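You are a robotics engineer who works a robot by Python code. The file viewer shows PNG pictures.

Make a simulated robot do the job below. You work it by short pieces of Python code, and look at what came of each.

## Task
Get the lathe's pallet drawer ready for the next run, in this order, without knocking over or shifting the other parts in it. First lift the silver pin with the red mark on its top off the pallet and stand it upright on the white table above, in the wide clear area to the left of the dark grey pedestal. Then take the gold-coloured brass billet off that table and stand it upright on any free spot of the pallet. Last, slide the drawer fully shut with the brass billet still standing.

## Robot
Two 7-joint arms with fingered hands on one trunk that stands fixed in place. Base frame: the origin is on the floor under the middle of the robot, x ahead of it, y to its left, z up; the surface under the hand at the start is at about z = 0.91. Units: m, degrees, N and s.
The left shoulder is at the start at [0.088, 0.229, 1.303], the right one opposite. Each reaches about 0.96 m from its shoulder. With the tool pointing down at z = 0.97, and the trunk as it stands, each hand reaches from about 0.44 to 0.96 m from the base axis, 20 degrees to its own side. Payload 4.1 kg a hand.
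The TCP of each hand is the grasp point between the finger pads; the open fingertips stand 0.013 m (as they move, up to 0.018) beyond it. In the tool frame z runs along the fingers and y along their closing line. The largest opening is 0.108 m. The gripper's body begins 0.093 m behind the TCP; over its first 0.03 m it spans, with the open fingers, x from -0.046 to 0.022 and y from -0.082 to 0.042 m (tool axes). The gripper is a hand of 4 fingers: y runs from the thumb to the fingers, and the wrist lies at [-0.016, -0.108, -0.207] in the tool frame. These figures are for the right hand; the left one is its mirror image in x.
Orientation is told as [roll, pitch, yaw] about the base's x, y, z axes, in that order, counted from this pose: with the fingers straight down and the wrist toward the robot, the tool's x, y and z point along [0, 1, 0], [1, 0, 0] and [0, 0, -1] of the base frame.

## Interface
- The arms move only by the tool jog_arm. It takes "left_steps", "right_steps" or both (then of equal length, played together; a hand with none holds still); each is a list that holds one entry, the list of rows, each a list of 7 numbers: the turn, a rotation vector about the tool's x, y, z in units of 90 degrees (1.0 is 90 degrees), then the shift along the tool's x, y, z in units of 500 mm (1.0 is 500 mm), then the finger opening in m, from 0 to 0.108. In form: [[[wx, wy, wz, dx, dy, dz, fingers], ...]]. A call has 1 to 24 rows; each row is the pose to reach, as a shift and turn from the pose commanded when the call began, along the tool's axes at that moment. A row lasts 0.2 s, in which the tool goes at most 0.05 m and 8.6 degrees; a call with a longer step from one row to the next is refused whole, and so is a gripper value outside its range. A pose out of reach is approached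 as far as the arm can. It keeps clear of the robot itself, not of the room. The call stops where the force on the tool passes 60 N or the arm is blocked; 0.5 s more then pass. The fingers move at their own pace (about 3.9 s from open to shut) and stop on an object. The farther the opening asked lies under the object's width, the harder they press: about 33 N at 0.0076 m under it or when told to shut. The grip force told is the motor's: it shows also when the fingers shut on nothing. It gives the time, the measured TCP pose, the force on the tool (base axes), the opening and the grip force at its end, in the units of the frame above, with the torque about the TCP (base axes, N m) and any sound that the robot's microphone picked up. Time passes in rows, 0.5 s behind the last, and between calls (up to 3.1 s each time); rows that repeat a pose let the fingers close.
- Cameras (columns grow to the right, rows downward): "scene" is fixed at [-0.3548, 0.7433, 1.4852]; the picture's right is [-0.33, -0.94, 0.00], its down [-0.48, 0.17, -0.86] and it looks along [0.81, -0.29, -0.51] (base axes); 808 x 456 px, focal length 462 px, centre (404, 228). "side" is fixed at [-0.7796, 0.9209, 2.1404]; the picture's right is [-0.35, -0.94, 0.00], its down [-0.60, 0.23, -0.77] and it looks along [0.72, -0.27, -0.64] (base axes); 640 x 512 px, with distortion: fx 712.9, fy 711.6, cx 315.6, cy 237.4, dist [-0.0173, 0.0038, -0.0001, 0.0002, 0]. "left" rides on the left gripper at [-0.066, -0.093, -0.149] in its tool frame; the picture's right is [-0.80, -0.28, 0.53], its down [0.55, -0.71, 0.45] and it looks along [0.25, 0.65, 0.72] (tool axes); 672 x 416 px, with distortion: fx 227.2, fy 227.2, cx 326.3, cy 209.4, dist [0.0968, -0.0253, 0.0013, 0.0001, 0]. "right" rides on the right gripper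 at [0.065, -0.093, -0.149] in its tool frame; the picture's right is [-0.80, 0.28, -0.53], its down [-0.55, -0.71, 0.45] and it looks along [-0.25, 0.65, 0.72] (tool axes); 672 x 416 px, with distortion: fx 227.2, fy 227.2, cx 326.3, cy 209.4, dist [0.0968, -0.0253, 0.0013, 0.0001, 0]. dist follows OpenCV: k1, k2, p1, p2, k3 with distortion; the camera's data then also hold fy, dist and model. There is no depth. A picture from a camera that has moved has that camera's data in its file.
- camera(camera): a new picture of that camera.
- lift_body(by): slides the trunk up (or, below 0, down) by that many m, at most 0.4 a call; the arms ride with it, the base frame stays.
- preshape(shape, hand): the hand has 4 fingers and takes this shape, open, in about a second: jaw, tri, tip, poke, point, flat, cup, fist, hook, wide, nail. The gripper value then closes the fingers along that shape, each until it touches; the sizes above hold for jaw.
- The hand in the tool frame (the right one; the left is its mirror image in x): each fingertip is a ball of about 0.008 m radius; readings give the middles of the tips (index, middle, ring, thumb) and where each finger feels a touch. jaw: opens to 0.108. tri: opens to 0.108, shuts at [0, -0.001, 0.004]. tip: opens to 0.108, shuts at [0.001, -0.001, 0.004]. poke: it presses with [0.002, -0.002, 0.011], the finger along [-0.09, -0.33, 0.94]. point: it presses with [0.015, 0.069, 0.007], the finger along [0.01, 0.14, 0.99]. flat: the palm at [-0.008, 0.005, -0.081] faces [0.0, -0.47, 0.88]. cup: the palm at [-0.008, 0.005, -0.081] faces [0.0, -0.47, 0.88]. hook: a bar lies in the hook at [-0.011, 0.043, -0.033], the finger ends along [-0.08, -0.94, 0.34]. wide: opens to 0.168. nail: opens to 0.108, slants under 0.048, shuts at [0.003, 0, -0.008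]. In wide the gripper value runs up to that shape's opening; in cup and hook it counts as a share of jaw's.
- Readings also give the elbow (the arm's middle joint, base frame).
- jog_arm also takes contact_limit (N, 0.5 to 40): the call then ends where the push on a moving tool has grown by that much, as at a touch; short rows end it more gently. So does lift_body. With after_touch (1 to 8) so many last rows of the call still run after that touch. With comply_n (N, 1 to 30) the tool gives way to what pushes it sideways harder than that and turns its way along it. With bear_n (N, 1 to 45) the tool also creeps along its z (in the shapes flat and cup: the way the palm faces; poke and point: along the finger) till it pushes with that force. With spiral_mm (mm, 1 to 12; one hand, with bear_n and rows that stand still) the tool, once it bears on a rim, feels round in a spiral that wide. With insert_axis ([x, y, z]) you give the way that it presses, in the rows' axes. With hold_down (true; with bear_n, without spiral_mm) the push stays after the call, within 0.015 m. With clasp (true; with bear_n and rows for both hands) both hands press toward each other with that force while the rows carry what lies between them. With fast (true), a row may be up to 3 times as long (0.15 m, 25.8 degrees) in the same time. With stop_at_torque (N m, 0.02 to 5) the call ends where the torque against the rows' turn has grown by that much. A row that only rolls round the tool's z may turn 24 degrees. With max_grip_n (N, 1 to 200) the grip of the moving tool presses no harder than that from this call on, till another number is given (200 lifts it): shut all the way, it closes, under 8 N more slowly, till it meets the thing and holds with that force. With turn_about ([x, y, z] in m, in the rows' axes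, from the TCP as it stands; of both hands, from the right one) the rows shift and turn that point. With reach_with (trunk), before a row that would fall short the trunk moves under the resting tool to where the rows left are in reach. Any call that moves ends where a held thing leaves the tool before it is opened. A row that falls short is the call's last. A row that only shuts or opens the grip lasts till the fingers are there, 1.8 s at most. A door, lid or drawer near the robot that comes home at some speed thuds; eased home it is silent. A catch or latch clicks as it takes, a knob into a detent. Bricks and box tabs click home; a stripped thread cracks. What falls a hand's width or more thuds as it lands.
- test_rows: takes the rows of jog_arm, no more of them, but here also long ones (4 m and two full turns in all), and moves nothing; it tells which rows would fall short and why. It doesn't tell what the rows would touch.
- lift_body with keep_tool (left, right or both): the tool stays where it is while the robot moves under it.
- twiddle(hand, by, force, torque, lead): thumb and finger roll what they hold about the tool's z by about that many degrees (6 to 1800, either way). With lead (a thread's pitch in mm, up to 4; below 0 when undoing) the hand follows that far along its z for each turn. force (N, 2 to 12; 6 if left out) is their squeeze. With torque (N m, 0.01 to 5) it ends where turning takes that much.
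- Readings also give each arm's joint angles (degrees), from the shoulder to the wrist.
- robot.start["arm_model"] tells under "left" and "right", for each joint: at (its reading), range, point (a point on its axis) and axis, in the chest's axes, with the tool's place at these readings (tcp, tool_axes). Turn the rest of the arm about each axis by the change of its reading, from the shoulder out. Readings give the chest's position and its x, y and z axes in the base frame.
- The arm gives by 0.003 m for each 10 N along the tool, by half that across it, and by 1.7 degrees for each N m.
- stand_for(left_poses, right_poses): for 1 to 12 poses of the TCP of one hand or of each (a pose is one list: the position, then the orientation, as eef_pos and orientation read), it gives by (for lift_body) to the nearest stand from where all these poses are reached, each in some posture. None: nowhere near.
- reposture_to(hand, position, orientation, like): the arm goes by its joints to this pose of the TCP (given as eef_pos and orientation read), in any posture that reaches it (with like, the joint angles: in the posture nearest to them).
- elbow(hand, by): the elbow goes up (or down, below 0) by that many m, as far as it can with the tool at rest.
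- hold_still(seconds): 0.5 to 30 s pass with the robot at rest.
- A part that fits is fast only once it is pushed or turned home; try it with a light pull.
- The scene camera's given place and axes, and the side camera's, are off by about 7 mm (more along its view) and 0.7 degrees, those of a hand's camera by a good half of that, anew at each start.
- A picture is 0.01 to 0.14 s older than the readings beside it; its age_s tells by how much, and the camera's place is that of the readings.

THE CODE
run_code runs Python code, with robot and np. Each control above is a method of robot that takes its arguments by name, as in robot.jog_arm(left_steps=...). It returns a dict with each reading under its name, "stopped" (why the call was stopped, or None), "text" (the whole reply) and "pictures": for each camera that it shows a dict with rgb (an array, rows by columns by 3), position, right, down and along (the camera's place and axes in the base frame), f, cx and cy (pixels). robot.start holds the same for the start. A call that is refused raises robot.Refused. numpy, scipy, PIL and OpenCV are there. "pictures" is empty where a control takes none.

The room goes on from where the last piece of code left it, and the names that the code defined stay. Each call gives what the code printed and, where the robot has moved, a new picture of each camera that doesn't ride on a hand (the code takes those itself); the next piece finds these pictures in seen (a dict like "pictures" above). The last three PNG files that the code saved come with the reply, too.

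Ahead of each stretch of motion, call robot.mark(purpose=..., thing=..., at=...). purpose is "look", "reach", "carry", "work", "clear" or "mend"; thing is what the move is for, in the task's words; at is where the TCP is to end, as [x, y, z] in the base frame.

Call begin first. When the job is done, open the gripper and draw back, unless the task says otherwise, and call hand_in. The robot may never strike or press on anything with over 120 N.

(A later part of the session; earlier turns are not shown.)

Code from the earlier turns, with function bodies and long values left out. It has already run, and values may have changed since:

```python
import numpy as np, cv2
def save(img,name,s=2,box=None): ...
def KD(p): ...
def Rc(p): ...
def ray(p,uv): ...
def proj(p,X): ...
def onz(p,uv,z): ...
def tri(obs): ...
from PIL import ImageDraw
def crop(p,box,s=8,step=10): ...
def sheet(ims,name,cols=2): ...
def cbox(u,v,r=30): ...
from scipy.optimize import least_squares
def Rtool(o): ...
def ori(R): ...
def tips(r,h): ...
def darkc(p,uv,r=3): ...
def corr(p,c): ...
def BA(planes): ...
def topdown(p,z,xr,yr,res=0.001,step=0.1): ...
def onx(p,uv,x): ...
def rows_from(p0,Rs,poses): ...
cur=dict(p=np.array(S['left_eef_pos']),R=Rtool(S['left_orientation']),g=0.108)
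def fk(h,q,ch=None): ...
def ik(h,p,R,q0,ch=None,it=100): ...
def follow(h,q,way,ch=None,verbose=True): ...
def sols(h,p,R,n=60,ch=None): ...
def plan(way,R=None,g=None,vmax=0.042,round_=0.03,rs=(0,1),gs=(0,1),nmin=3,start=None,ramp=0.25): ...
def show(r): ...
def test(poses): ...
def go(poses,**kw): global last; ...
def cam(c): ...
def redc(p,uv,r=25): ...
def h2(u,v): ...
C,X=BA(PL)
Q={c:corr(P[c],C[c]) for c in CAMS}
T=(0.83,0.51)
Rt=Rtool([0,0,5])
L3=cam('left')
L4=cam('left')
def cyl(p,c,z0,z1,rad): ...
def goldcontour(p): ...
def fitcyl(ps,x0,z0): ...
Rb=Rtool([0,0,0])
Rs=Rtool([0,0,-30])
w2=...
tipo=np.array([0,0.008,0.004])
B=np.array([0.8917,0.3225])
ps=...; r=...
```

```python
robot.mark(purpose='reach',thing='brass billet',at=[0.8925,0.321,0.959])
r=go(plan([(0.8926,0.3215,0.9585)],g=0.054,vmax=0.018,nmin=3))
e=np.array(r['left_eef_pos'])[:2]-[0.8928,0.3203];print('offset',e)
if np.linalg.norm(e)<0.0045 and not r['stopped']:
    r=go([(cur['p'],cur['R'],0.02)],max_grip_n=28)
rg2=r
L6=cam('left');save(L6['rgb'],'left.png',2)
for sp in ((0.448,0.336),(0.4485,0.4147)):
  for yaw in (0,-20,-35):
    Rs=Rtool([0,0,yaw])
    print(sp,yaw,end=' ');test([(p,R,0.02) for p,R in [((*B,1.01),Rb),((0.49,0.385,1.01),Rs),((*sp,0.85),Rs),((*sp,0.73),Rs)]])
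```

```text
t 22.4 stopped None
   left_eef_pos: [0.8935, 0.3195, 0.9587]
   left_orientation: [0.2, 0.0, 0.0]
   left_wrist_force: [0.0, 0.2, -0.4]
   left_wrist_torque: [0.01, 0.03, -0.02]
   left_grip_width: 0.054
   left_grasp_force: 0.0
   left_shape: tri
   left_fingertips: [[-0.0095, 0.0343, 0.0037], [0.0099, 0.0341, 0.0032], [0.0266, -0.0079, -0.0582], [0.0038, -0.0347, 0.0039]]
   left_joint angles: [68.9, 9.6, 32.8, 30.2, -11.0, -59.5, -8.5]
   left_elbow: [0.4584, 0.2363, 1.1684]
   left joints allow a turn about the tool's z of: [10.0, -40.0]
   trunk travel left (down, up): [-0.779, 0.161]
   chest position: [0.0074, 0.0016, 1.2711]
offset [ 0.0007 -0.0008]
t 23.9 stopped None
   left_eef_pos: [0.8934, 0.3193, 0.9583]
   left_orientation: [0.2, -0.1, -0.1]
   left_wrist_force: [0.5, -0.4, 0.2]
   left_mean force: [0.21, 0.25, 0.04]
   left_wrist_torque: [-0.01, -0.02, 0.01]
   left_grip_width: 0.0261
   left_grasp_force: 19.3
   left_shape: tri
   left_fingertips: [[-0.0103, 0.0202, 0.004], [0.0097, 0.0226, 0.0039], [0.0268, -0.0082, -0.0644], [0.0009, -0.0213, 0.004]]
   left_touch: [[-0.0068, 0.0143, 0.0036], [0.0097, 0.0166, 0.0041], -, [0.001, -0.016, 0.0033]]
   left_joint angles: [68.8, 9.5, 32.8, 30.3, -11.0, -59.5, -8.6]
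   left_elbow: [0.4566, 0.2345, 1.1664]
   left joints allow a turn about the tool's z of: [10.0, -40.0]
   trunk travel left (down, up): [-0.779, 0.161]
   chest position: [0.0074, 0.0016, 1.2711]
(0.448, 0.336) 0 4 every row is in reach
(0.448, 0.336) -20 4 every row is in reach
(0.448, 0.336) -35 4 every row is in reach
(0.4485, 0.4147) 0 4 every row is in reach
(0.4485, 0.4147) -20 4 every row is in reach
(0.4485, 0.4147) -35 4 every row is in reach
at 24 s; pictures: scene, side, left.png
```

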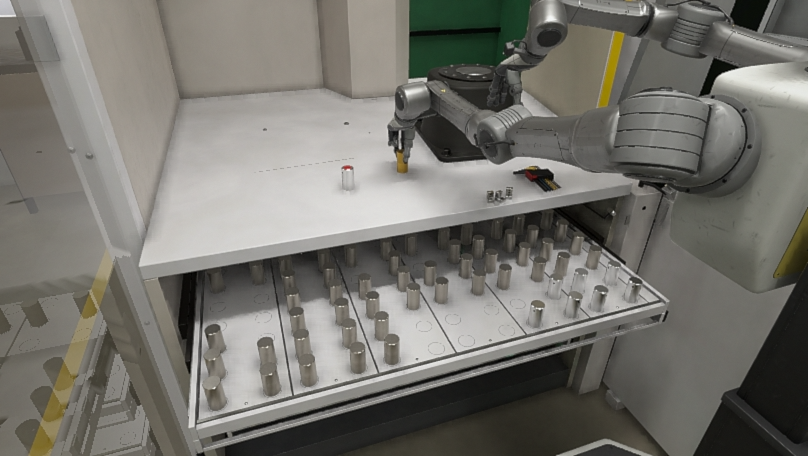

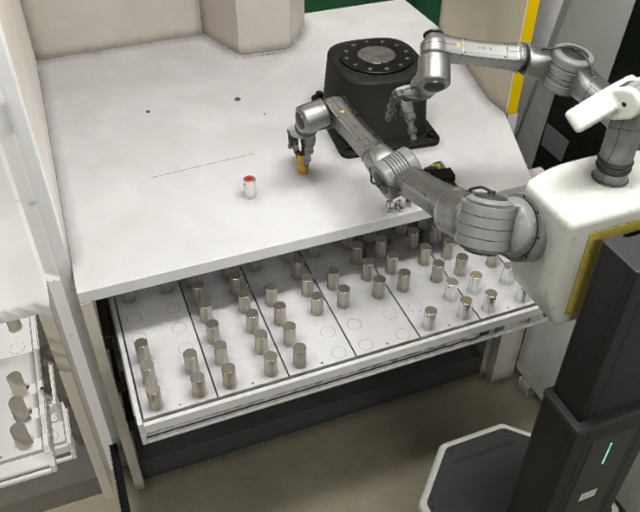

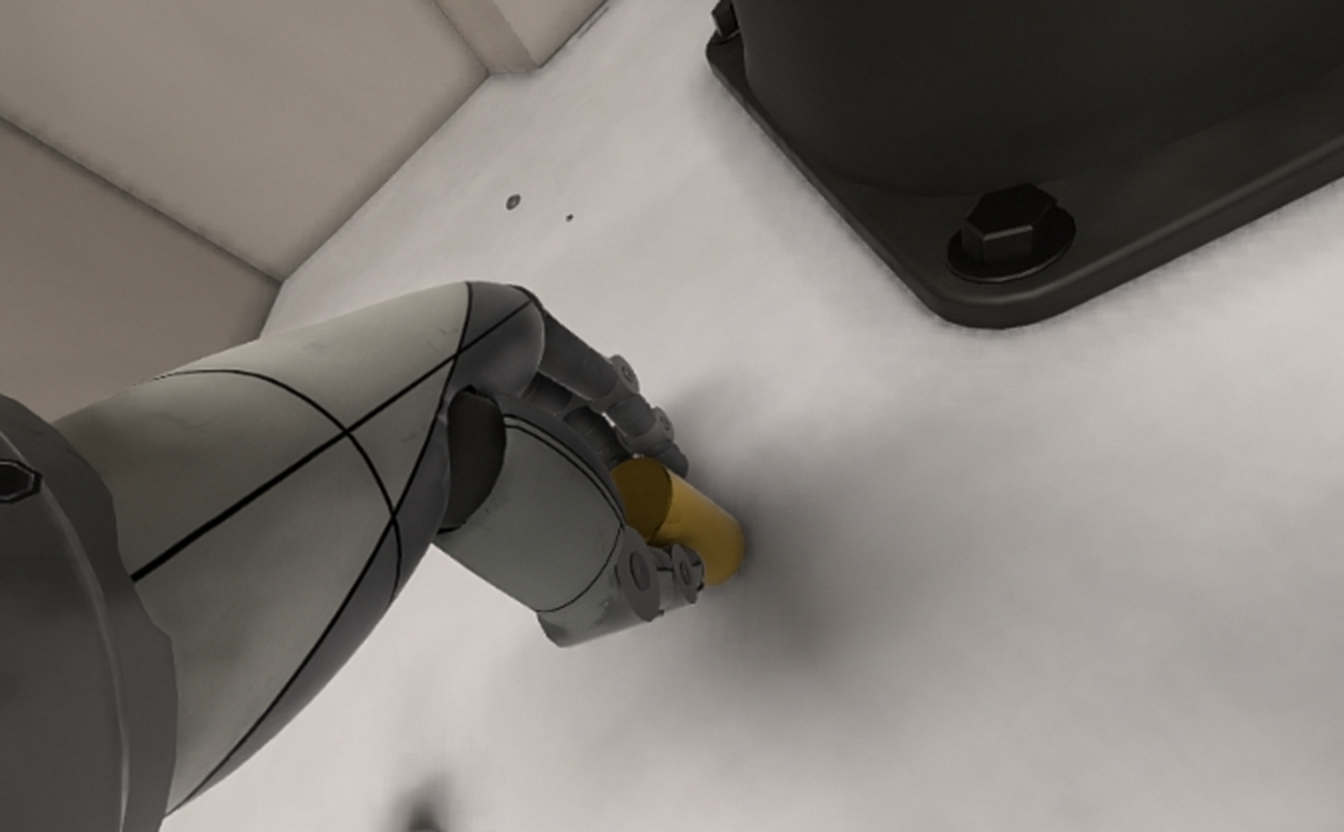

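```python
SP=np.array([0.3685,0.3365])
for yaw in (0,-15,-30):
    Rs=Rtool([0,0,yaw]);off=(Rs@np.array([0.003,0.001,0]))[:2];t=SP-off
    ps=plan([(0.892,0.3215,1.015),(0.50,0.37,1.01),(0.385,0.34,0.85),(t[0],t[1],0.80),(t[0],t[1],0.75)],Rs,0.012,vmax=0.042,ramp=0.22,round_=0.02,rs=(0.08,0.6),gs=(0,0.003))
    test(ps)
    for pitch in (-30,-45):
        Rp=Rtool([0,pitch,0]);o=Rp@np.array([0,0.036,0.004])
        w=[((0.892,0.3215,1.015),Rb),((0.50,0.37,1.01),Rs),((0.385,0.34,0.85),Rs),((*t,0.73),Rs),((*t,0.79),Rs),(np.array((0.29,0.39,0.77))-o,Rp),(np.array((0.29,0.40,0.678))-o,Rp),(np.array((0.66,0.40,0.678))-o,Rp)]
        print(yaw,pitch,end=' ');test([(p,R,0.02) for p,R in w])
    follow('left',rg2['left_joint angles'],w)
```

```text
23 every row is in reach
0 -30 8 every row is in reach
0 -45 8 every row is in reach
[0.892  0.3215 1.015 ] [0. 0. 0.] [ 72.  11.  33.  31. -11. -65.  -8.] err 0.0000 elbow [0.46 0.24 1.19]
[0.5  0.37 1.01] [0. 0. 0.] [  51.  -17.   56.  129.  -24. -114.  -53.] err 0.0190 elbow [0.35 0.11 1.03]
[0.385 0.34  0.85 ] [0. 0. 0.] [ -0. -22.  29. 139.   2. -97. -36.] err 0.0012 elbow [0.1  0.11 0.91]
[0.3675 0.3335 0.73  ] [0. 0. 0.] [-13. -22.  24. 125.   8. -74. -37.] err 0.0002 elbow [0.02 0.11 0.91]
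[0.3675 0.3335 0.79  ] [0. 0. 0.] [-11. -22.  23. 134.   6. -84. -34.] err 0.0000 elbow [0.04 0.11 0.91]
[0.26171573 0.39       0.74737258] [  0. -45.   0.] [-40. -13.  38. 117. 103. -51. -94.] err 0.0000 elbow [-0.14  0.15  0.96]
[0.26171573 0.4        0.65537258] [  0. -45.   0.] [ -32.  -10.   43.   95.  111.  -57. -110.] err 0.0000 elbow [-0.11  0.18  0.93]
[0.63171573 0.4        0.65537258] [  0. -45.   0.] [   8.    1.   36.   69.   93.  -32. -103.] err 0.0000 elbow [0.15 0.27 0.9 ]
23 every row is in reach
-15 -30 8 every row is in reach
-15 -45 8 every row is in reach
[0.892  0.3215 1.015 ] [0. 0. 0.] [ 72.  11.  33.  31. -11. -65.  -8.] err 0.0000 elbow [0.46 0.24 1.19]
[0.5  0.37 1.01] [  0.   0. -15.] [  73.  -16.   85.  124.  -36. -114.  -88.] err 0.0120 elbow [0.42 0.09 1.14]
[0.385 0.34  0.85 ] [  0.   0. -15.] [  68.  -22.  114.  132.  -20. -108. -110.] err 0.0031 elbow [0.38 0.06 1.1 ]
[0.36675762 0.33386104 0.73      ] [  0.   0. -15.] [  61.  -22.  124.  119.   -9.  -96. -116.] err 0.0000 elbow [0.35 0.07 1.06]
[0.36675762 0.33386104 0.79      ] [  0.   0. -15.] [  66.  -22.  122.  128.  -14. -102. -115.] err 0.0000 elbow [0.37 0.07 1.08]
[0.26171573 0.39       0.74737258] [  0. -45.   0.] [  23.  -22.  124.  117.   74. -114.  -96.] err 0.0041 elbow [0.18 0.11 0.92]
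[0.26171573 0.4        0.65537258] [  0. -45.   0.] [  18.  -17.  121.   96.   68. -109. -110.] err 0.0000 elbow [0.16 0.15 0.91]
[0.63171573 0.4        0.65537258] [  0. -45.   0.] [  41.   -7.  108.   66.   49.  -71. -120.] err 0.0000 elbow [0.31 0.2  0.97]
23 every row is in reach
-30 -30 8 every row is in reach
-30 -45 8 every row is in reach
[0.892  0.3215 1.015 ] [0. 0. 0.] [ 72.  11.  33.  31. -11. -65.  -8.] err 0.0000 elbow [0.46 0.24 1.19]
[0.5  0.37 1.01] [  0.   0. -30.] [  86.   -9.  102.  117.  -47. -114. -112.] err 0.0018 elbow [0.45 0.11 1.22]
[0.385 0.34  0.85 ] [  0.   0. -30.] [  71.  -16.  117.  127.  -28. -113. -127.] err 0.0000 elbow [0.4  0.09 1.11]
[0.36613397 0.33440192 0.73      ] [  0.   0. -30.] [  61.  -17.  124.  115.  -16. -102. -130.] err 0.0000 elbow [0.37 0.1  1.06]
[0.36613397 0.33440192 0.79      ] [  0.   0. -30.] [  66.  -17.  122.  123.  -21. -109. -130.] err 0.0000 elbow [0.39 0.1  1.08]
[0.26171573 0.39       0.74737258] [  0. -45.   0.] [  23.  -22.  124.  117.   74. -114.  -96.] err 0.0041 elbow [0.18 0.11 0.92]
[0.26171573 0.4        0.65537258] [  0. -45.   0.] [  18.  -17.  121.   96.   68. -109. -110.] err 0.0000 elbow [0.16 0.15 0.91]
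[0.63171573 0.4        0.65537258] [  0. -45.   0.] [  41.   -7.  108.   66.   49.  -71. -120.] err 0.0000 elbow [0.31 0.2  0.97]
at 24 s; pictures: scene, side
```

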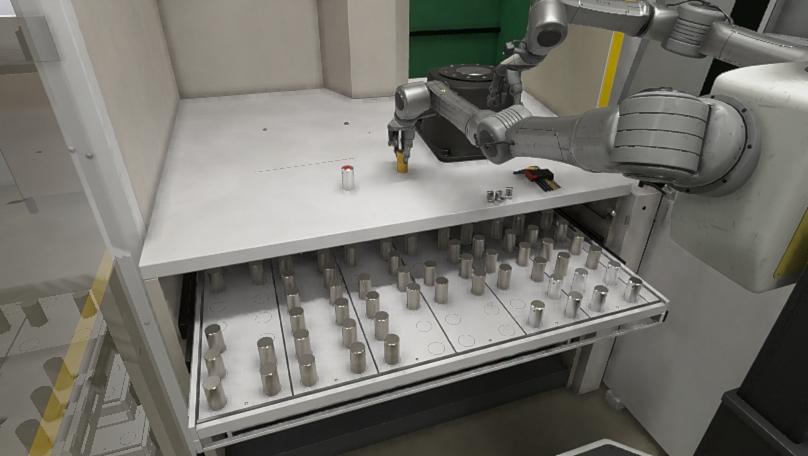

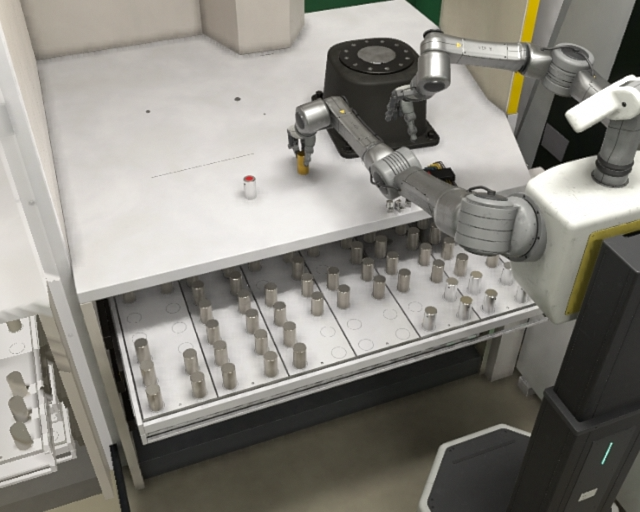

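```python
Rs=Rtool([0,0,-15]);off=(Rs@np.array([0.003,0.001,0]))[:2];t=SP-off
ps=plan([(0.892,0.3215,1.018),(0.50,0.37,1.01),(0.385,0.34,0.85),(t[0],t[1],0.80),(t[0],t[1],0.75)],Rs,0.012,vmax=0.0405,ramp=0.22,round_=0.02,rs=(0.08,0.6),gs=(0,0.003))
print(len(ps))
robot.mark(purpose='carry',thing='brass billet',at=[float(t[0]),float(t[1]),0.736])
r=go(ps);r7=r
L7=cam('left');sc=cam('scene');si=cam('side')
save(L7['rgb'],'left.png',2)
u=proj(Q['scene'],cur['p']);v=proj(Q['side'],cur['p'])
sheet([crop(L6,(295,215,385,305),6),crop(L7,(295,215,385,305),6),crop(sc,cbox(*u,45),6),crop(si,cbox(*v,45),6)],'a.png',2)
```

```text
24
t 29.9 stopped None
   left_eef_pos: [0.3683, 0.3333, 0.7498]
   left_orientation: [0.1, -0.1, -15.0]
   left_wrist_force: [-0.5, 0.4, -5.3]
   left_wrist_torque: [-0.01, 0.04, 0.01]
   left_grip_width: 0.0241
   left_grasp_force: 28.1
   left_shape: tri
   left_fingertips: [[-0.0094, 0.0198, 0.0041], [0.0094, 0.0212, 0.0047], [0.0267, -0.0039, -0.0712], [0.0009, -0.0213, 0.004]]
   left_touch: [[-0.007, 0.0149, 0.0048], [0.0083, 0.0173, 0.0041], -, [0.0014, -0.0178, 0.0029]]
   left_joint angles: [-24.6, 13.3, -1.4, 127.9, 21.2, -66.5, -13.0]
   left_elbow: [-0.0704, 0.3176, 0.9215]
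   left joints allow a turn about the tool's z of: [290.0, -30.0]
   trunk travel left (down, up): [-0.779, 0.161]
   chest position: [0.0038, 0.0024, 1.2722]
at 30 s; pictures: scene, side, left.png, a.png
```

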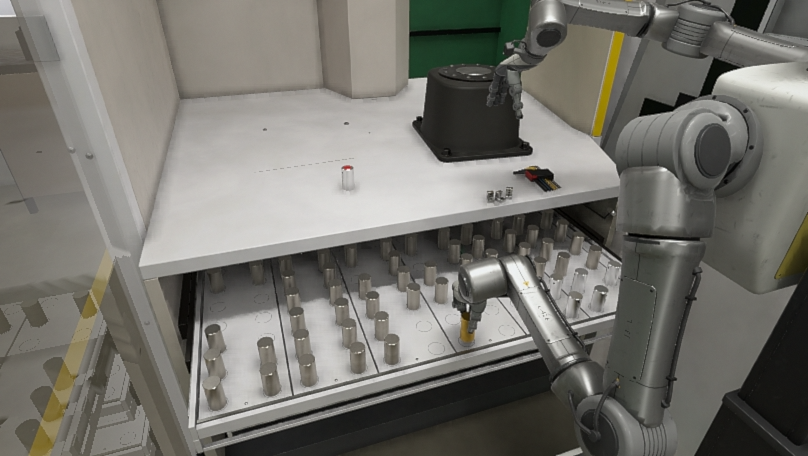

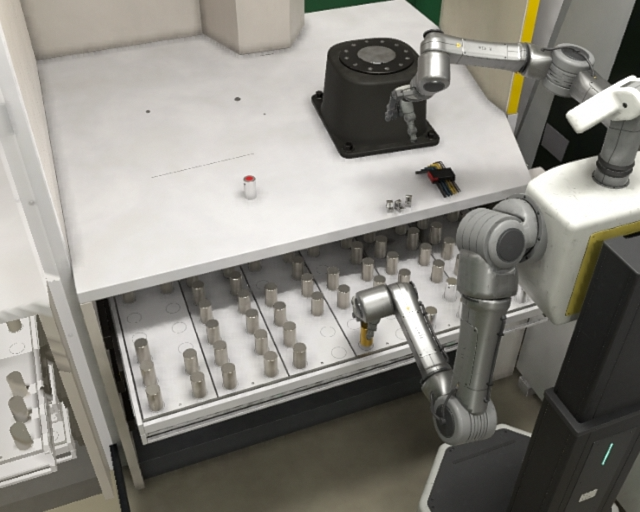

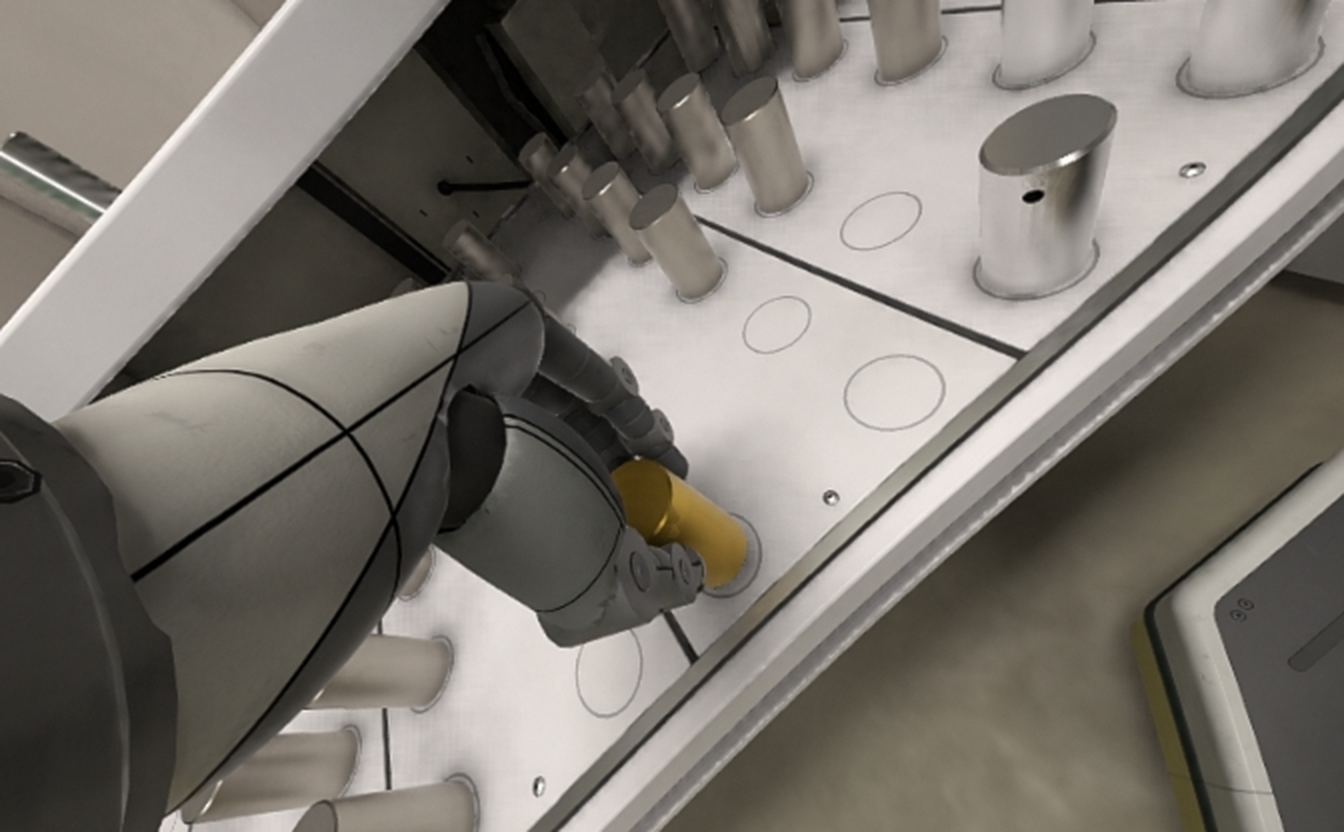

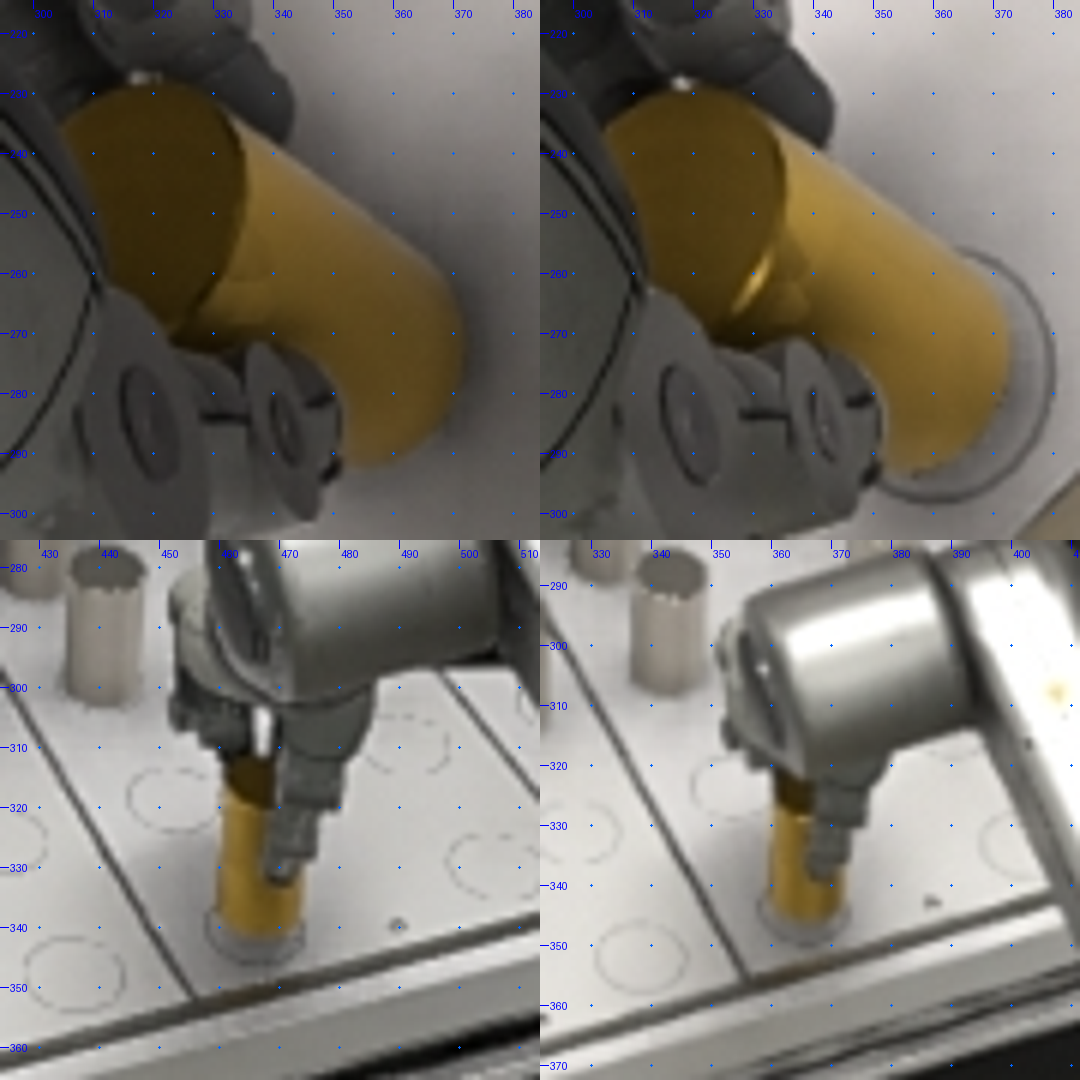

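```python
ps=[(np.array([t[0]-0.0005,t[1],z]),cur['R'],cur['g']) for z in (0.746,0.742,0.739,0.737,0.735,0.733,0.731,0.729,0.727)]
r=go(ps,contact_limit=5);r8=r
L8=cam('left');save(L8['rgb'],'left.png',2)
crop(L8,(340,240,470,360),8).save('a.png')
```

```text
t 31.9 stopped stopped in row 7 (left hand): the force on the tool changed by as much as was asked; the commanded pose now lies on the row's line, as far along as the tool got
   left_eef_pos: [0.367, 0.3338, 0.7354]
   left_orientation: [0.2, -0.1, -15.0]
   left_wrist_force: [-1.3, -0.5, -4.1]
   left_wrist_torque: [-0.02, 0.01, 0.04]
   left_grip_width: 0.0237
   left_grasp_force: 28.3
   left_shape: tri
   left_fingertips: [[-0.0104, 0.0193, 0.0045], [0.0094, 0.0212, 0.0047], [0.0267, -0.0039, -0.0712], [0.0009, -0.0213, 0.004]]
   left_touch: [[-0.008, 0.0151, 0.0042], [0.0083, 0.0175, 0.0046], -, [0.001, -0.0169, 0.0029]]
   left_joint angles: [-24.9, 13.1, -1.7, 125.9, 21.3, -64.4, -13.8]
   left_elbow: [-0.0705, 0.3179, 0.9208]
   left joints allow a turn about the tool's z of: [290.0, -30.0]
   trunk travel left (down, up): [-0.779, 0.161]
   chest position: [0.0035, 0.0023, 1.2721]
   stopped in row 7 (left hand): the force on the tool changed by as much as was asked; the commanded pose now lies on the row's line, as far along as the tool got
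at 32 s; pictures: scene, side, left.png, a.png
```

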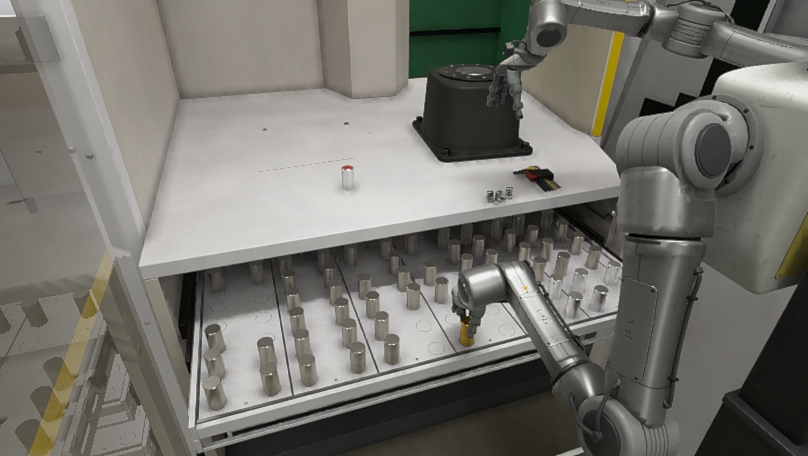

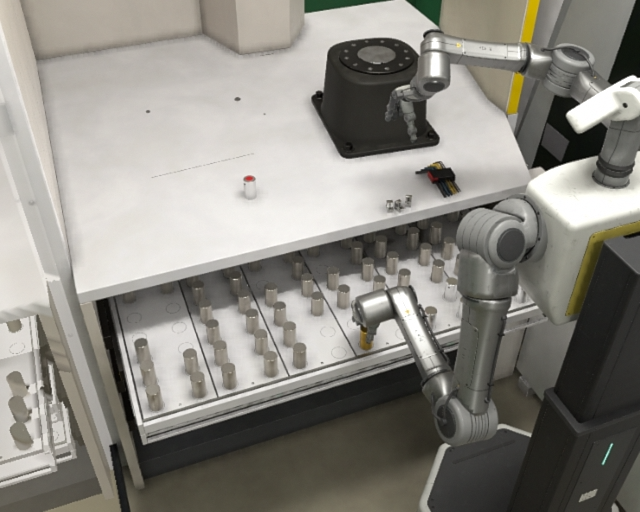

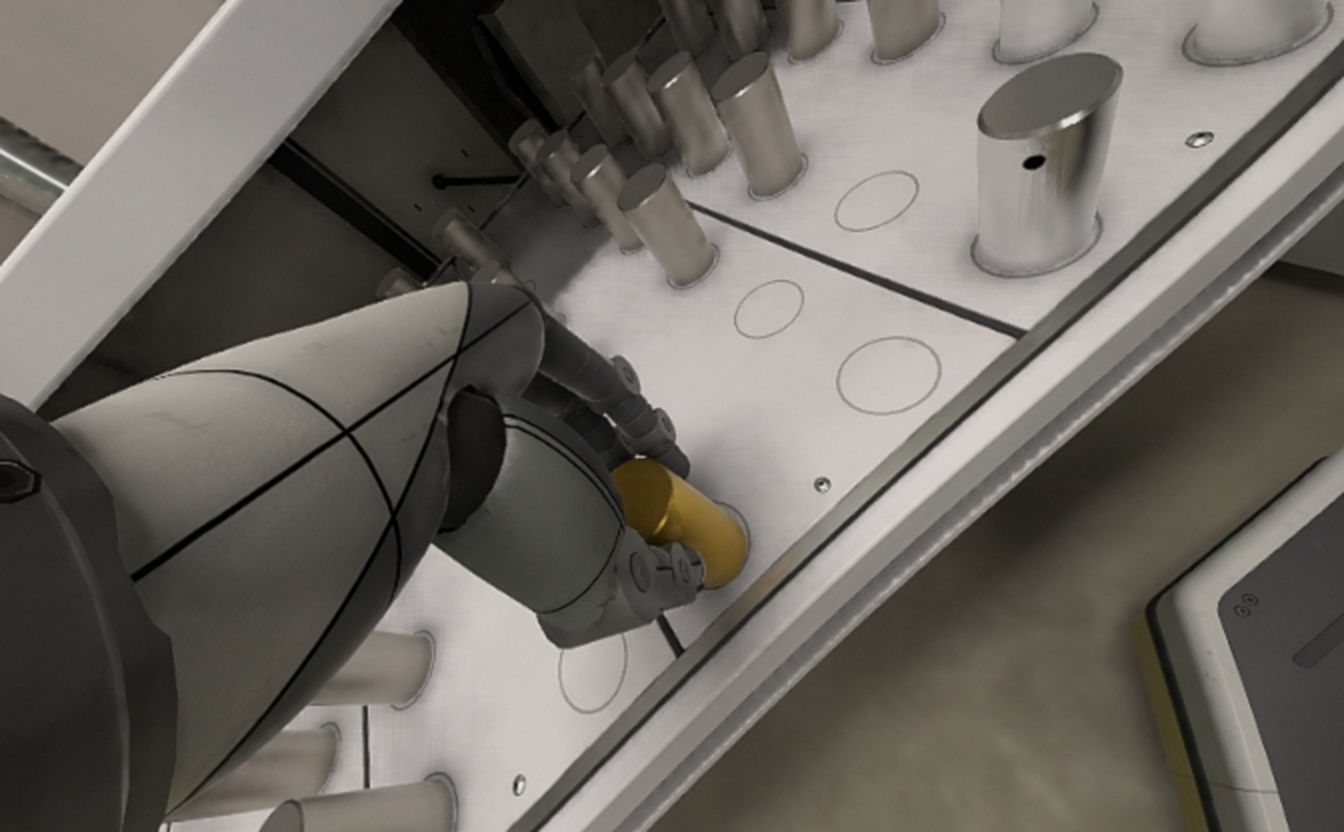

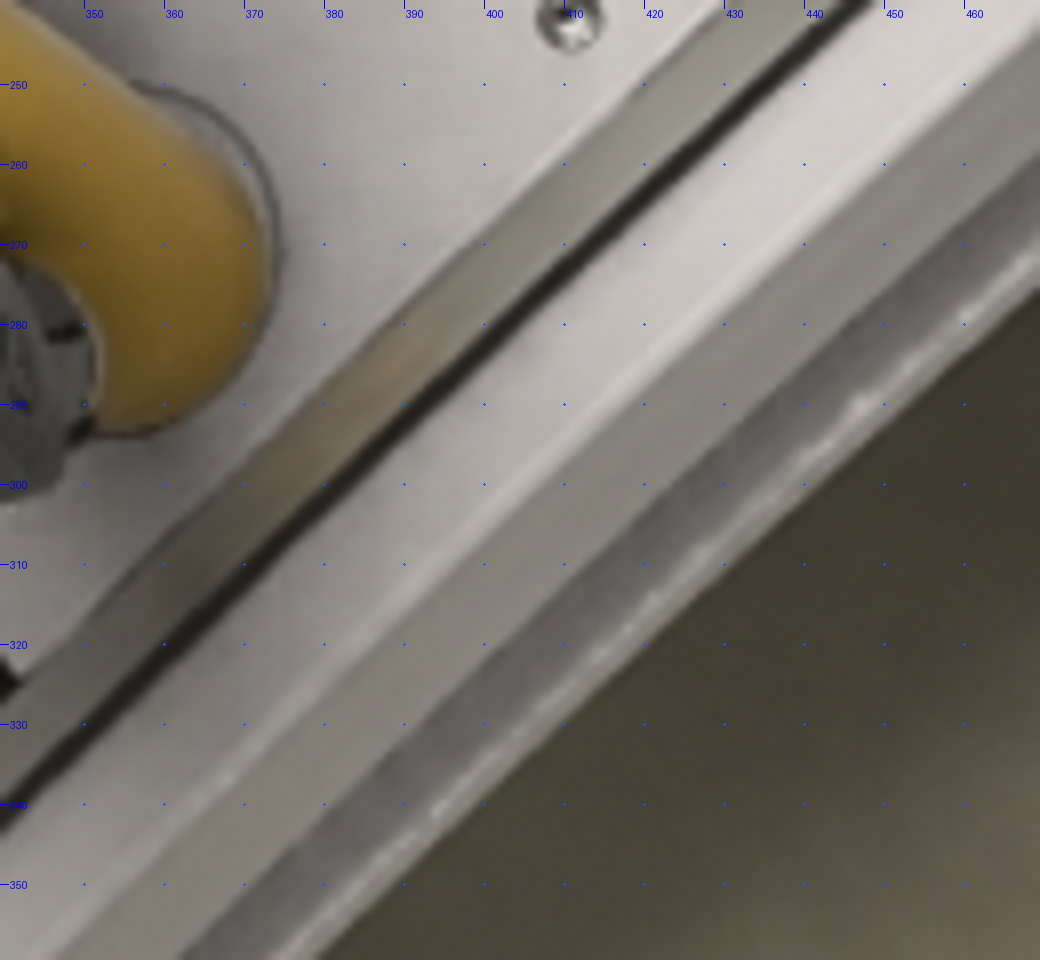

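```python
cur.update(p=np.array([t[0]-0.0005,t[1],0.7354]),R=Rs)
def xz(a,b):
    (o1,d1),(o2,d2)=ray(*a),ray(*b)
    s=np.linalg.solve(np.array([d1[[0,2]],-d2[[0,2]]]).T,(o2-o1)[[0,2]]);return np.round((o1+s[0]*d1)[[0,2]],4)
q8=corr(L8,C['left'])
for n,v1,v2 in (('rim inner',284.5,358.2),('rim outer',305,363.7),('face bottom',322,372.5),('bar edge',335,381.7),('bar bottom',338.5,384.8)):
    print(n,xz((q8,(400,v1)),(Q['scene'],(440,v2))))
for pitch in (-45,-55,-65):
    Rp=Rtool([0,pitch,0]);o=Rp@np.array([0,0.036,0.004])
    w=[((*t,0.79),Rs),(np.array((0.29,0.35,0.77))-o,Rp),(np.array((0.29,0.355,0.678))-o,Rp),(np.array((0.45,0.355,0.678))-o,Rp),(np.array((0.62,0.355,0.678))-o,Rp),(np.array((0.70,0.355,0.678))-o,Rp)]
    print(pitch,end=' ');test([(p,R,0.02) for p,R in w])
    follow('left',r8['left_joint angles'],w)
```

```text
rim inner [0.3287 0.6969]
rim outer [0.3212 0.6878]
face bottom [0.3201 0.6599]
bar edge [0.3205 0.6277]
bar bottom [0.321  0.6163]
-45 6 every row is in reach
[0.36675762 0.33386104 0.79      ] [  0.   0. -15.] [-24.  15.  -1. 134.  22. -73. -10.] err 0.0000 elbow [-0.06  0.33  0.92]
[0.26171573 0.35       0.74737258] [  0. -45.   0.] [-50.  30. -20. 116.  49.  28. -33.] err 0.0000 elbow [-0.21  0.38  1.05]
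[0.26171573 0.355      0.65537258] [  0. -45.   0.] [-39.  30. -28.  96.  46.  41. -27.] err 0.0000 elbow [-0.16  0.4   1.  ]
[0.42171573 0.355      0.65537258] [  0. -45.   0.] [-24.  24. -20.  93.  53.  24. -33.] err 0.0000 elbow [-0.07  0.38  0.94]
[0.59171573 0.355      0.65537258] [  0. -45.   0.] [ -3.  19. -15.  77.  57.  15. -36.] err 0.0000 elbow [0.08 0.36 0.91]
[0.67171573 0.355      0.65537258] [  0. -45.   0.] [  9.  20. -20.  63.  59.  18. -32.] err 0.0000 elbow [0.17 0.36 0.92]
-55 6 every row is in reach
[0.36675762 0.33386104 0.79      ] [  0.   0. -15.] [-24.  15.  -1. 134.  22. -73. -10.] err 0.0000 elbow [-0.06  0.33  0.92]
[0.26607464 0.35       0.74280483] [  0. -55.   0.] [-44.  33. -28. 106.  44.  47. -28.] err 0.0000 elbow [-0.19  0.41  1.03]
[0.26607464 0.355      0.65080483] [  0. -55.   0.] [-34.  30. -35.  83.  42.  58. -22.] err 0.0000 elbow [-0.13  0.4   0.98]
[0.42607464 0.355      0.65080483] [  0. -55.   0.] [-19.  26. -30.  81.  48.  45. -24.] err 0.0000 elbow [-0.03  0.39  0.93]
[0.59607464 0.355      0.65080483] [  0. -55.   0.] [  2.  23. -30.  63.  52.  39. -22.] err 0.0000 elbow [0.11 0.37 0.91]
[0.67607464 0.355      0.65080483] [  0. -55.   0.] [ 16.  20. -35.  44.  54.  43. -15.] err 0.0001 elbow [0.21 0.35 0.93]
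-65 6 left hand would fall short: row 6 (row 6: the arm is stretched; short by 0.036 m and 0.0 degrees; the last pose is in reach with the trunk moved by -0.1 m; with reach_with the robot looks for a place from which the rows are in reach)
[0.36675762 0.33386104 0.79      ] [  0.   0. -15.] [-24.  15.  -1. 134.  22. -73. -10.] err 0.0000 elbow [-0.06  0.33  0.92]
[0.27116051 0.35       0.73906339] [  0. -65.   0.] [-39.  33. -33.  96.  40.  62. -24.] err 0.0000 elbow [-0.16  0.41  1.01]
[0.27116051 0.355      0.64706339] [  0. -65.   0.] [-27.  27. -39.  69.  39.  75. -17.] err 0.0000 elbow [-0.09  0.38  0.95]
[0.43116051 0.355      0.64706339] [  0. -65.   0.] [-13.  24. -36.  66.  44.  63. -18.] err 0.0000 elbow [0.01 0.38 0.92]
[0.60116051 0.355      0.64706339] [  0. -65.   0.] [ 10.  19. -38.  40.  49.  62. -11.] err 0.0001 elbow [0.17 0.34 0.91]
[0.68116051 0.355      0.64706339] [  0. -65.   0.] [ 28.  21. -78.  29.  90.  71. -11.] err 0.0224 elbow [0.27 0.33 0.95]
at 32 s; pictures: scene, side
```

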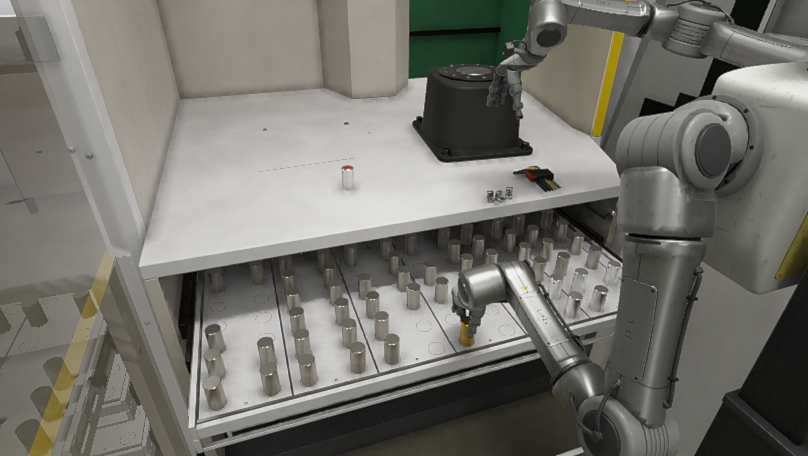

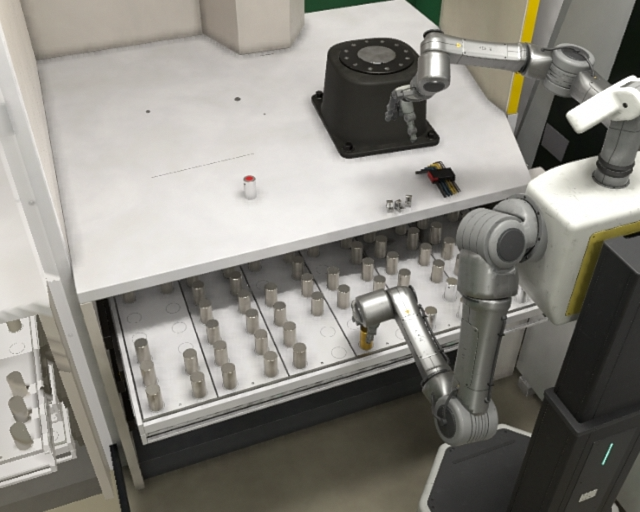

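```python
Rp=Rtool([0,-50,0]);tipo=np.array([0,0.048,0.004]);o=Rp@tipo
YP=0.353;ZP=0.675
pre=np.array([0.300,YP,ZP])-o
st=dict(cur);st['g']=0.058
ps=plan([(cur['p'][0],cur['p'][1],0.795),(0.27,0.345,0.775),(0.25,YP,0.66),pre],Rp,0.08,vmax=0.036,round_=0.015,rs=(0.17,0.9),gs=(0,0.6),start=st)
def clear(Xp):
    db=np.hypot(max(np.linalg.norm(Xp[:2]-SP)-0.0165,0),max(Xp[2]-0.755,0))
    dr=np.hypot(max(0.32-Xp[0],0),max(Xp[2]-0.697,0));return min(db,dr)-0.009
cl=[]
for p,R,g in ps:
    tp=p+np.array([[-0.01,g/2+0.008,0.004],[0.01,g/2+0.008,0.004],[0.004,-g/2-0.008,0.003]])@R.T
    cl.append(min(clear(x) for x in tp));print(np.round(p,3),np.round(ori(R)),round(cl[-1],3))
assert min(cl)>0.009
robot.mark(purpose='clear',thing='brass billet',at=[float(v) for v in cur['p']])
r=go([(cur['p'],cur['R'],0.058)])
if r['left_grip_width']>0.05:
    robot.mark(purpose='reach',thing='pallet drawer',at=[float(v) for v in pre])
    r=go(ps);r9=r
    print(np.round(tips(r,'left'),4))
    L9=cam('left');save(L9['rgb'],'left.png',2)
```

```text
[0.366 0.334 0.74 ] [  0.   0. -15.] 0.011
[0.366 0.334 0.753] [  0.   0. -15.] 0.012
[0.366 0.334 0.775] [  0.   0. -15.] 0.018
[0.346 0.336 0.79 ] [  1.  -5. -14.] 0.026
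[0.318 0.339 0.785] [  1. -12. -12.] 0.026
[0.291 0.343 0.779] [  2. -19. -10.] 0.03
[0.269 0.346 0.762] [  2. -26.  -8.] 0.037
[0.263 0.348 0.734] [  2. -33.  -6.] 0.039
[0.258 0.35  0.706] [  1. -40.  -4.] 0.034
[0.254 0.352 0.677] [  1. -47.  -1.] 0.024
[0.257 0.353 0.656] [  0. -50.  -0.] 0.02
[0.264 0.353 0.644] [  0. -50.  -0.] 0.014
[0.266 0.353 0.641] [  0. -50.  -0.] 0.011
t 33.5 stopped None
   left_eef_pos: [0.3665, 0.3339, 0.7353]
   left_orientation: [0.2, -0.1, -15.0]
   left_wrist_force: [0.2, 0.2, -0.6]
   left_mean force: [0.11, -0.18, -0.61]
   left_wrist_torque: [-0.02, -0.03, 0.01]
   left_grip_width: 0.0569
   left_grasp_force: 0.1
   left_shape: tri
   left_fingertips: [[-0.0087, 0.0359, 0.0036], [0.0102, 0.0365, 0.0038], [0.0269, -0.0076, -0.0602], [0.0031, -0.0367, 0.0027]]
   left_joint angles: [-25.0, 13.1, -1.6, 125.9, 21.3, -64.3, -13.8]
   left_elbow: [-0.0717, 0.3192, 0.9222]
   left joints allow a turn about the tool's z of: [290.0, -30.0]
   trunk travel left (down, up): [-0.779, 0.161]
   chest position: [0.0037, 0.0011, 1.2715]
t 36.5 stopped None
   left_eef_pos: [0.2668, 0.356, 0.6375]
   left_orientation: [0.1, -50.4, 0.1]
   left_wrist_force: [-0.7, 0.0, -0.2]
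   left_wrist_torque: [0.01, 0.01, -0.04]
   left_grip_width: 0.0799
   left_grasp_force: 0.0
   left_shape: tri
   left_fingertips: [[-0.0093, 0.0472, 0.0037], [0.0087, 0.0477, 0.0035], [0.0269, -0.0076, -0.0602], [0.0046, -0.0479, 0.0027]]
   left_joint angles: [-35.0, 28.5, -31.9, 85.4, 42.1, 51.6, -21.9]
   left_elbow: [-0.1394, 0.3878, 0.9856]
   left joints allow a turn about the tool's z of: [330.0, -130.0]
   trunk travel left (down, up): [-0.779, 0.161]
   chest position: [0.0026, 0.0025, 1.2715]
[[0.2998 0.3468 0.6715]
 [0.2999 0.3648 0.672 ]
 [0.2155 0.3827 0.67  ]
 [0.2383 0.3606 0.5989]]
at 36 s; pictures: scene, side, left.png
```

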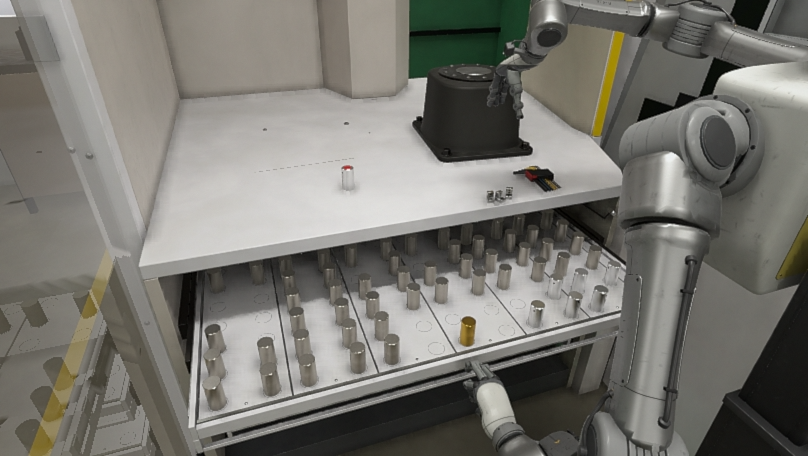

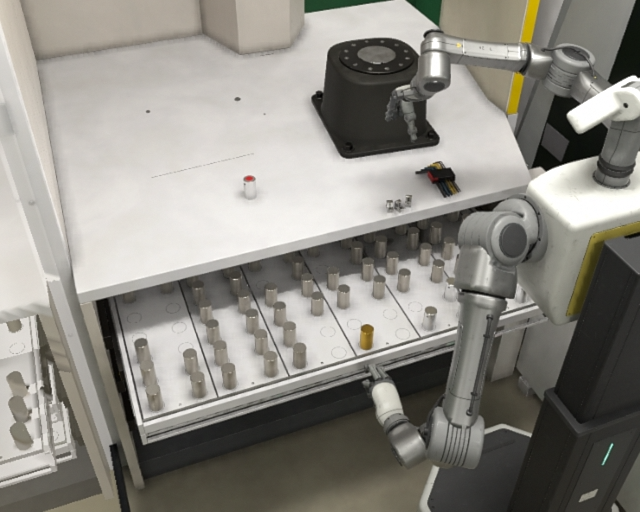

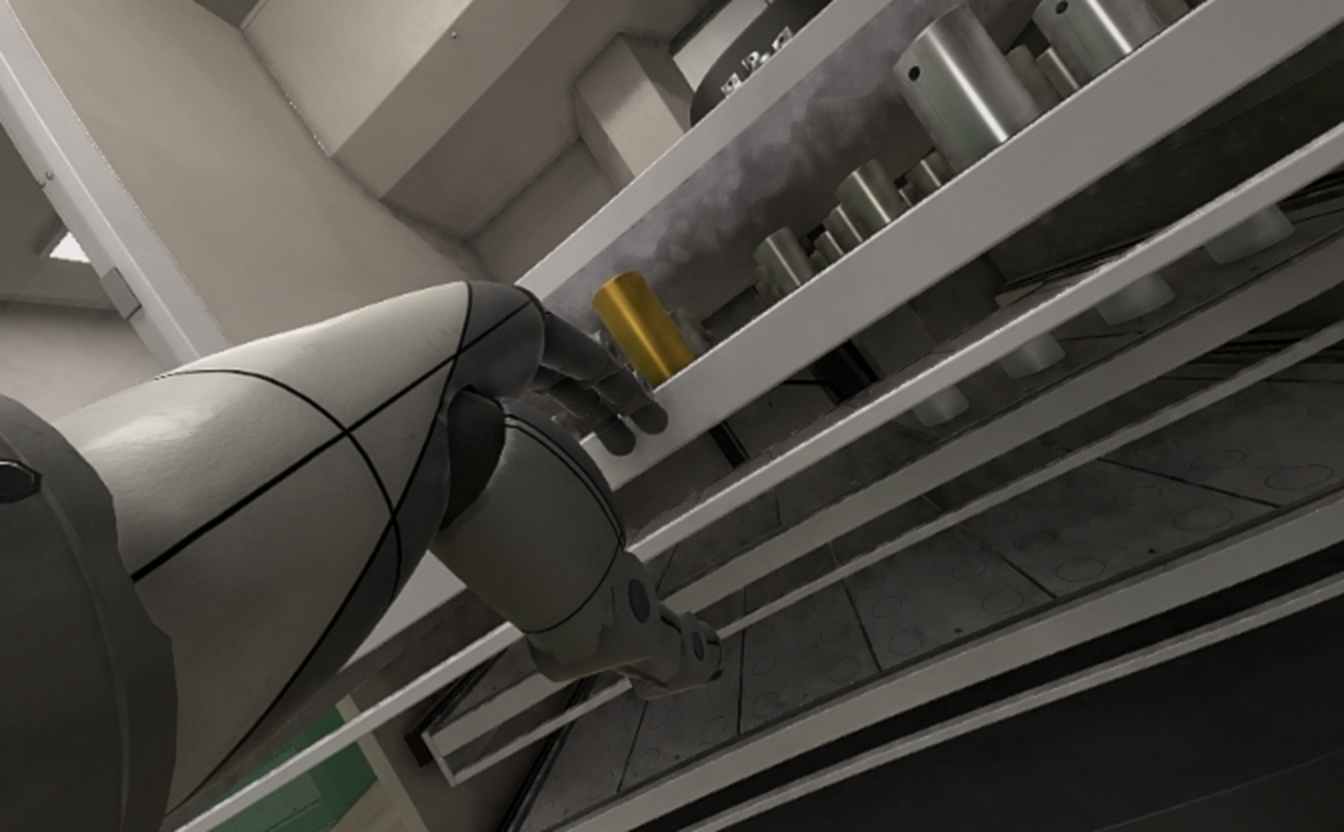

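```python
def ony(p,uv,y):
    o,d=ray(p,uv); return o+d*(y-o[1])/d[1]
q9=corr(L9,C['left'])
print(ony(q9,h2(422,735),0.953),ony(q9,h2(451,787),0.953))
print(onx(q9,h2(700,359),0.3205),onx(q9,h2(700,435),0.3205))
print('post',tri([(Q['scene'],(142.5,279.5)),(Q['side'],(79.5,304))]))
```

```text
[0.62299624 0.953      0.50472558] [0.62138128 0.953      0.42556803]
[0.3205     0.31281999 0.68388499] [0.3205     0.3338297  0.65295264]
post (array([0.59711341, 1.02129362, 0.87336017]), [array([-0.3,  0.4]), array([ 0.2, -0.3])])
at 36 s; pictures: none, as the robot has not moved
```

```python
steps=np.array([5,5,4,4,6,8,11,13,15,15,15,15,15,15,15,15,15,15,15,14,12,9,7,5])/1000
print(steps.sum())
p0=cur['p'].copy()
ps=[(p0+[d,0,0],Rp,0.08) for d in np.cumsum(steps)]
robot.mark(purpose='work',thing='pallet drawer',at=[float(p0[0]+0.314),YP,float(p0[2])])
r=go(ps);r10=r
print(np.round(tips(r,'left'),4))
L10=cam('left');save(L10['rgb'],'left.png',2)
```

```text
0.268
t 41.7 stopped None
   left_eef_pos: [0.5302, 0.353, 0.6411]
   left_orientation: [0.2, -50.4, -0.2]
   left_wrist_force: [-12.0, 0.3, -4.0]
   left_wrist_torque: [0.05, -0.23, -0.06]
   left_grip_width: 0.0792
   left_grasp_force: 0.1
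   left_shape: tri
   left_fingertips: [[-0.0099, 0.0478, 0.004], [0.0087, 0.0477, 0.0035], [0.0269, -0.0076, -0.0602], [0.0046, -0.0479, 0.0027]]
   left_touch: [[-0.0056, 0.0516, 0.0107], -, -, -]
   left_joint angles: [-8.6, 21.8, -23.6, 74.9, 48.9, 31.6, -25.6]
   left_elbow: [0.0383, 0.3707, 0.9107]
   left joints allow a turn about the tool's z of: [340.0, -50.0]
   trunk travel left (down, up): [-0.779, 0.161]
   chest position: [0.003, 0.0016, 1.2732]
[[0.5637 0.343  0.6754]
 [0.5633 0.3616 0.6756]
 [0.479  0.3799 0.6737]
 [0.5018 0.3577 0.6025]]
at 42 s; pictures: scene, side, left.png
```

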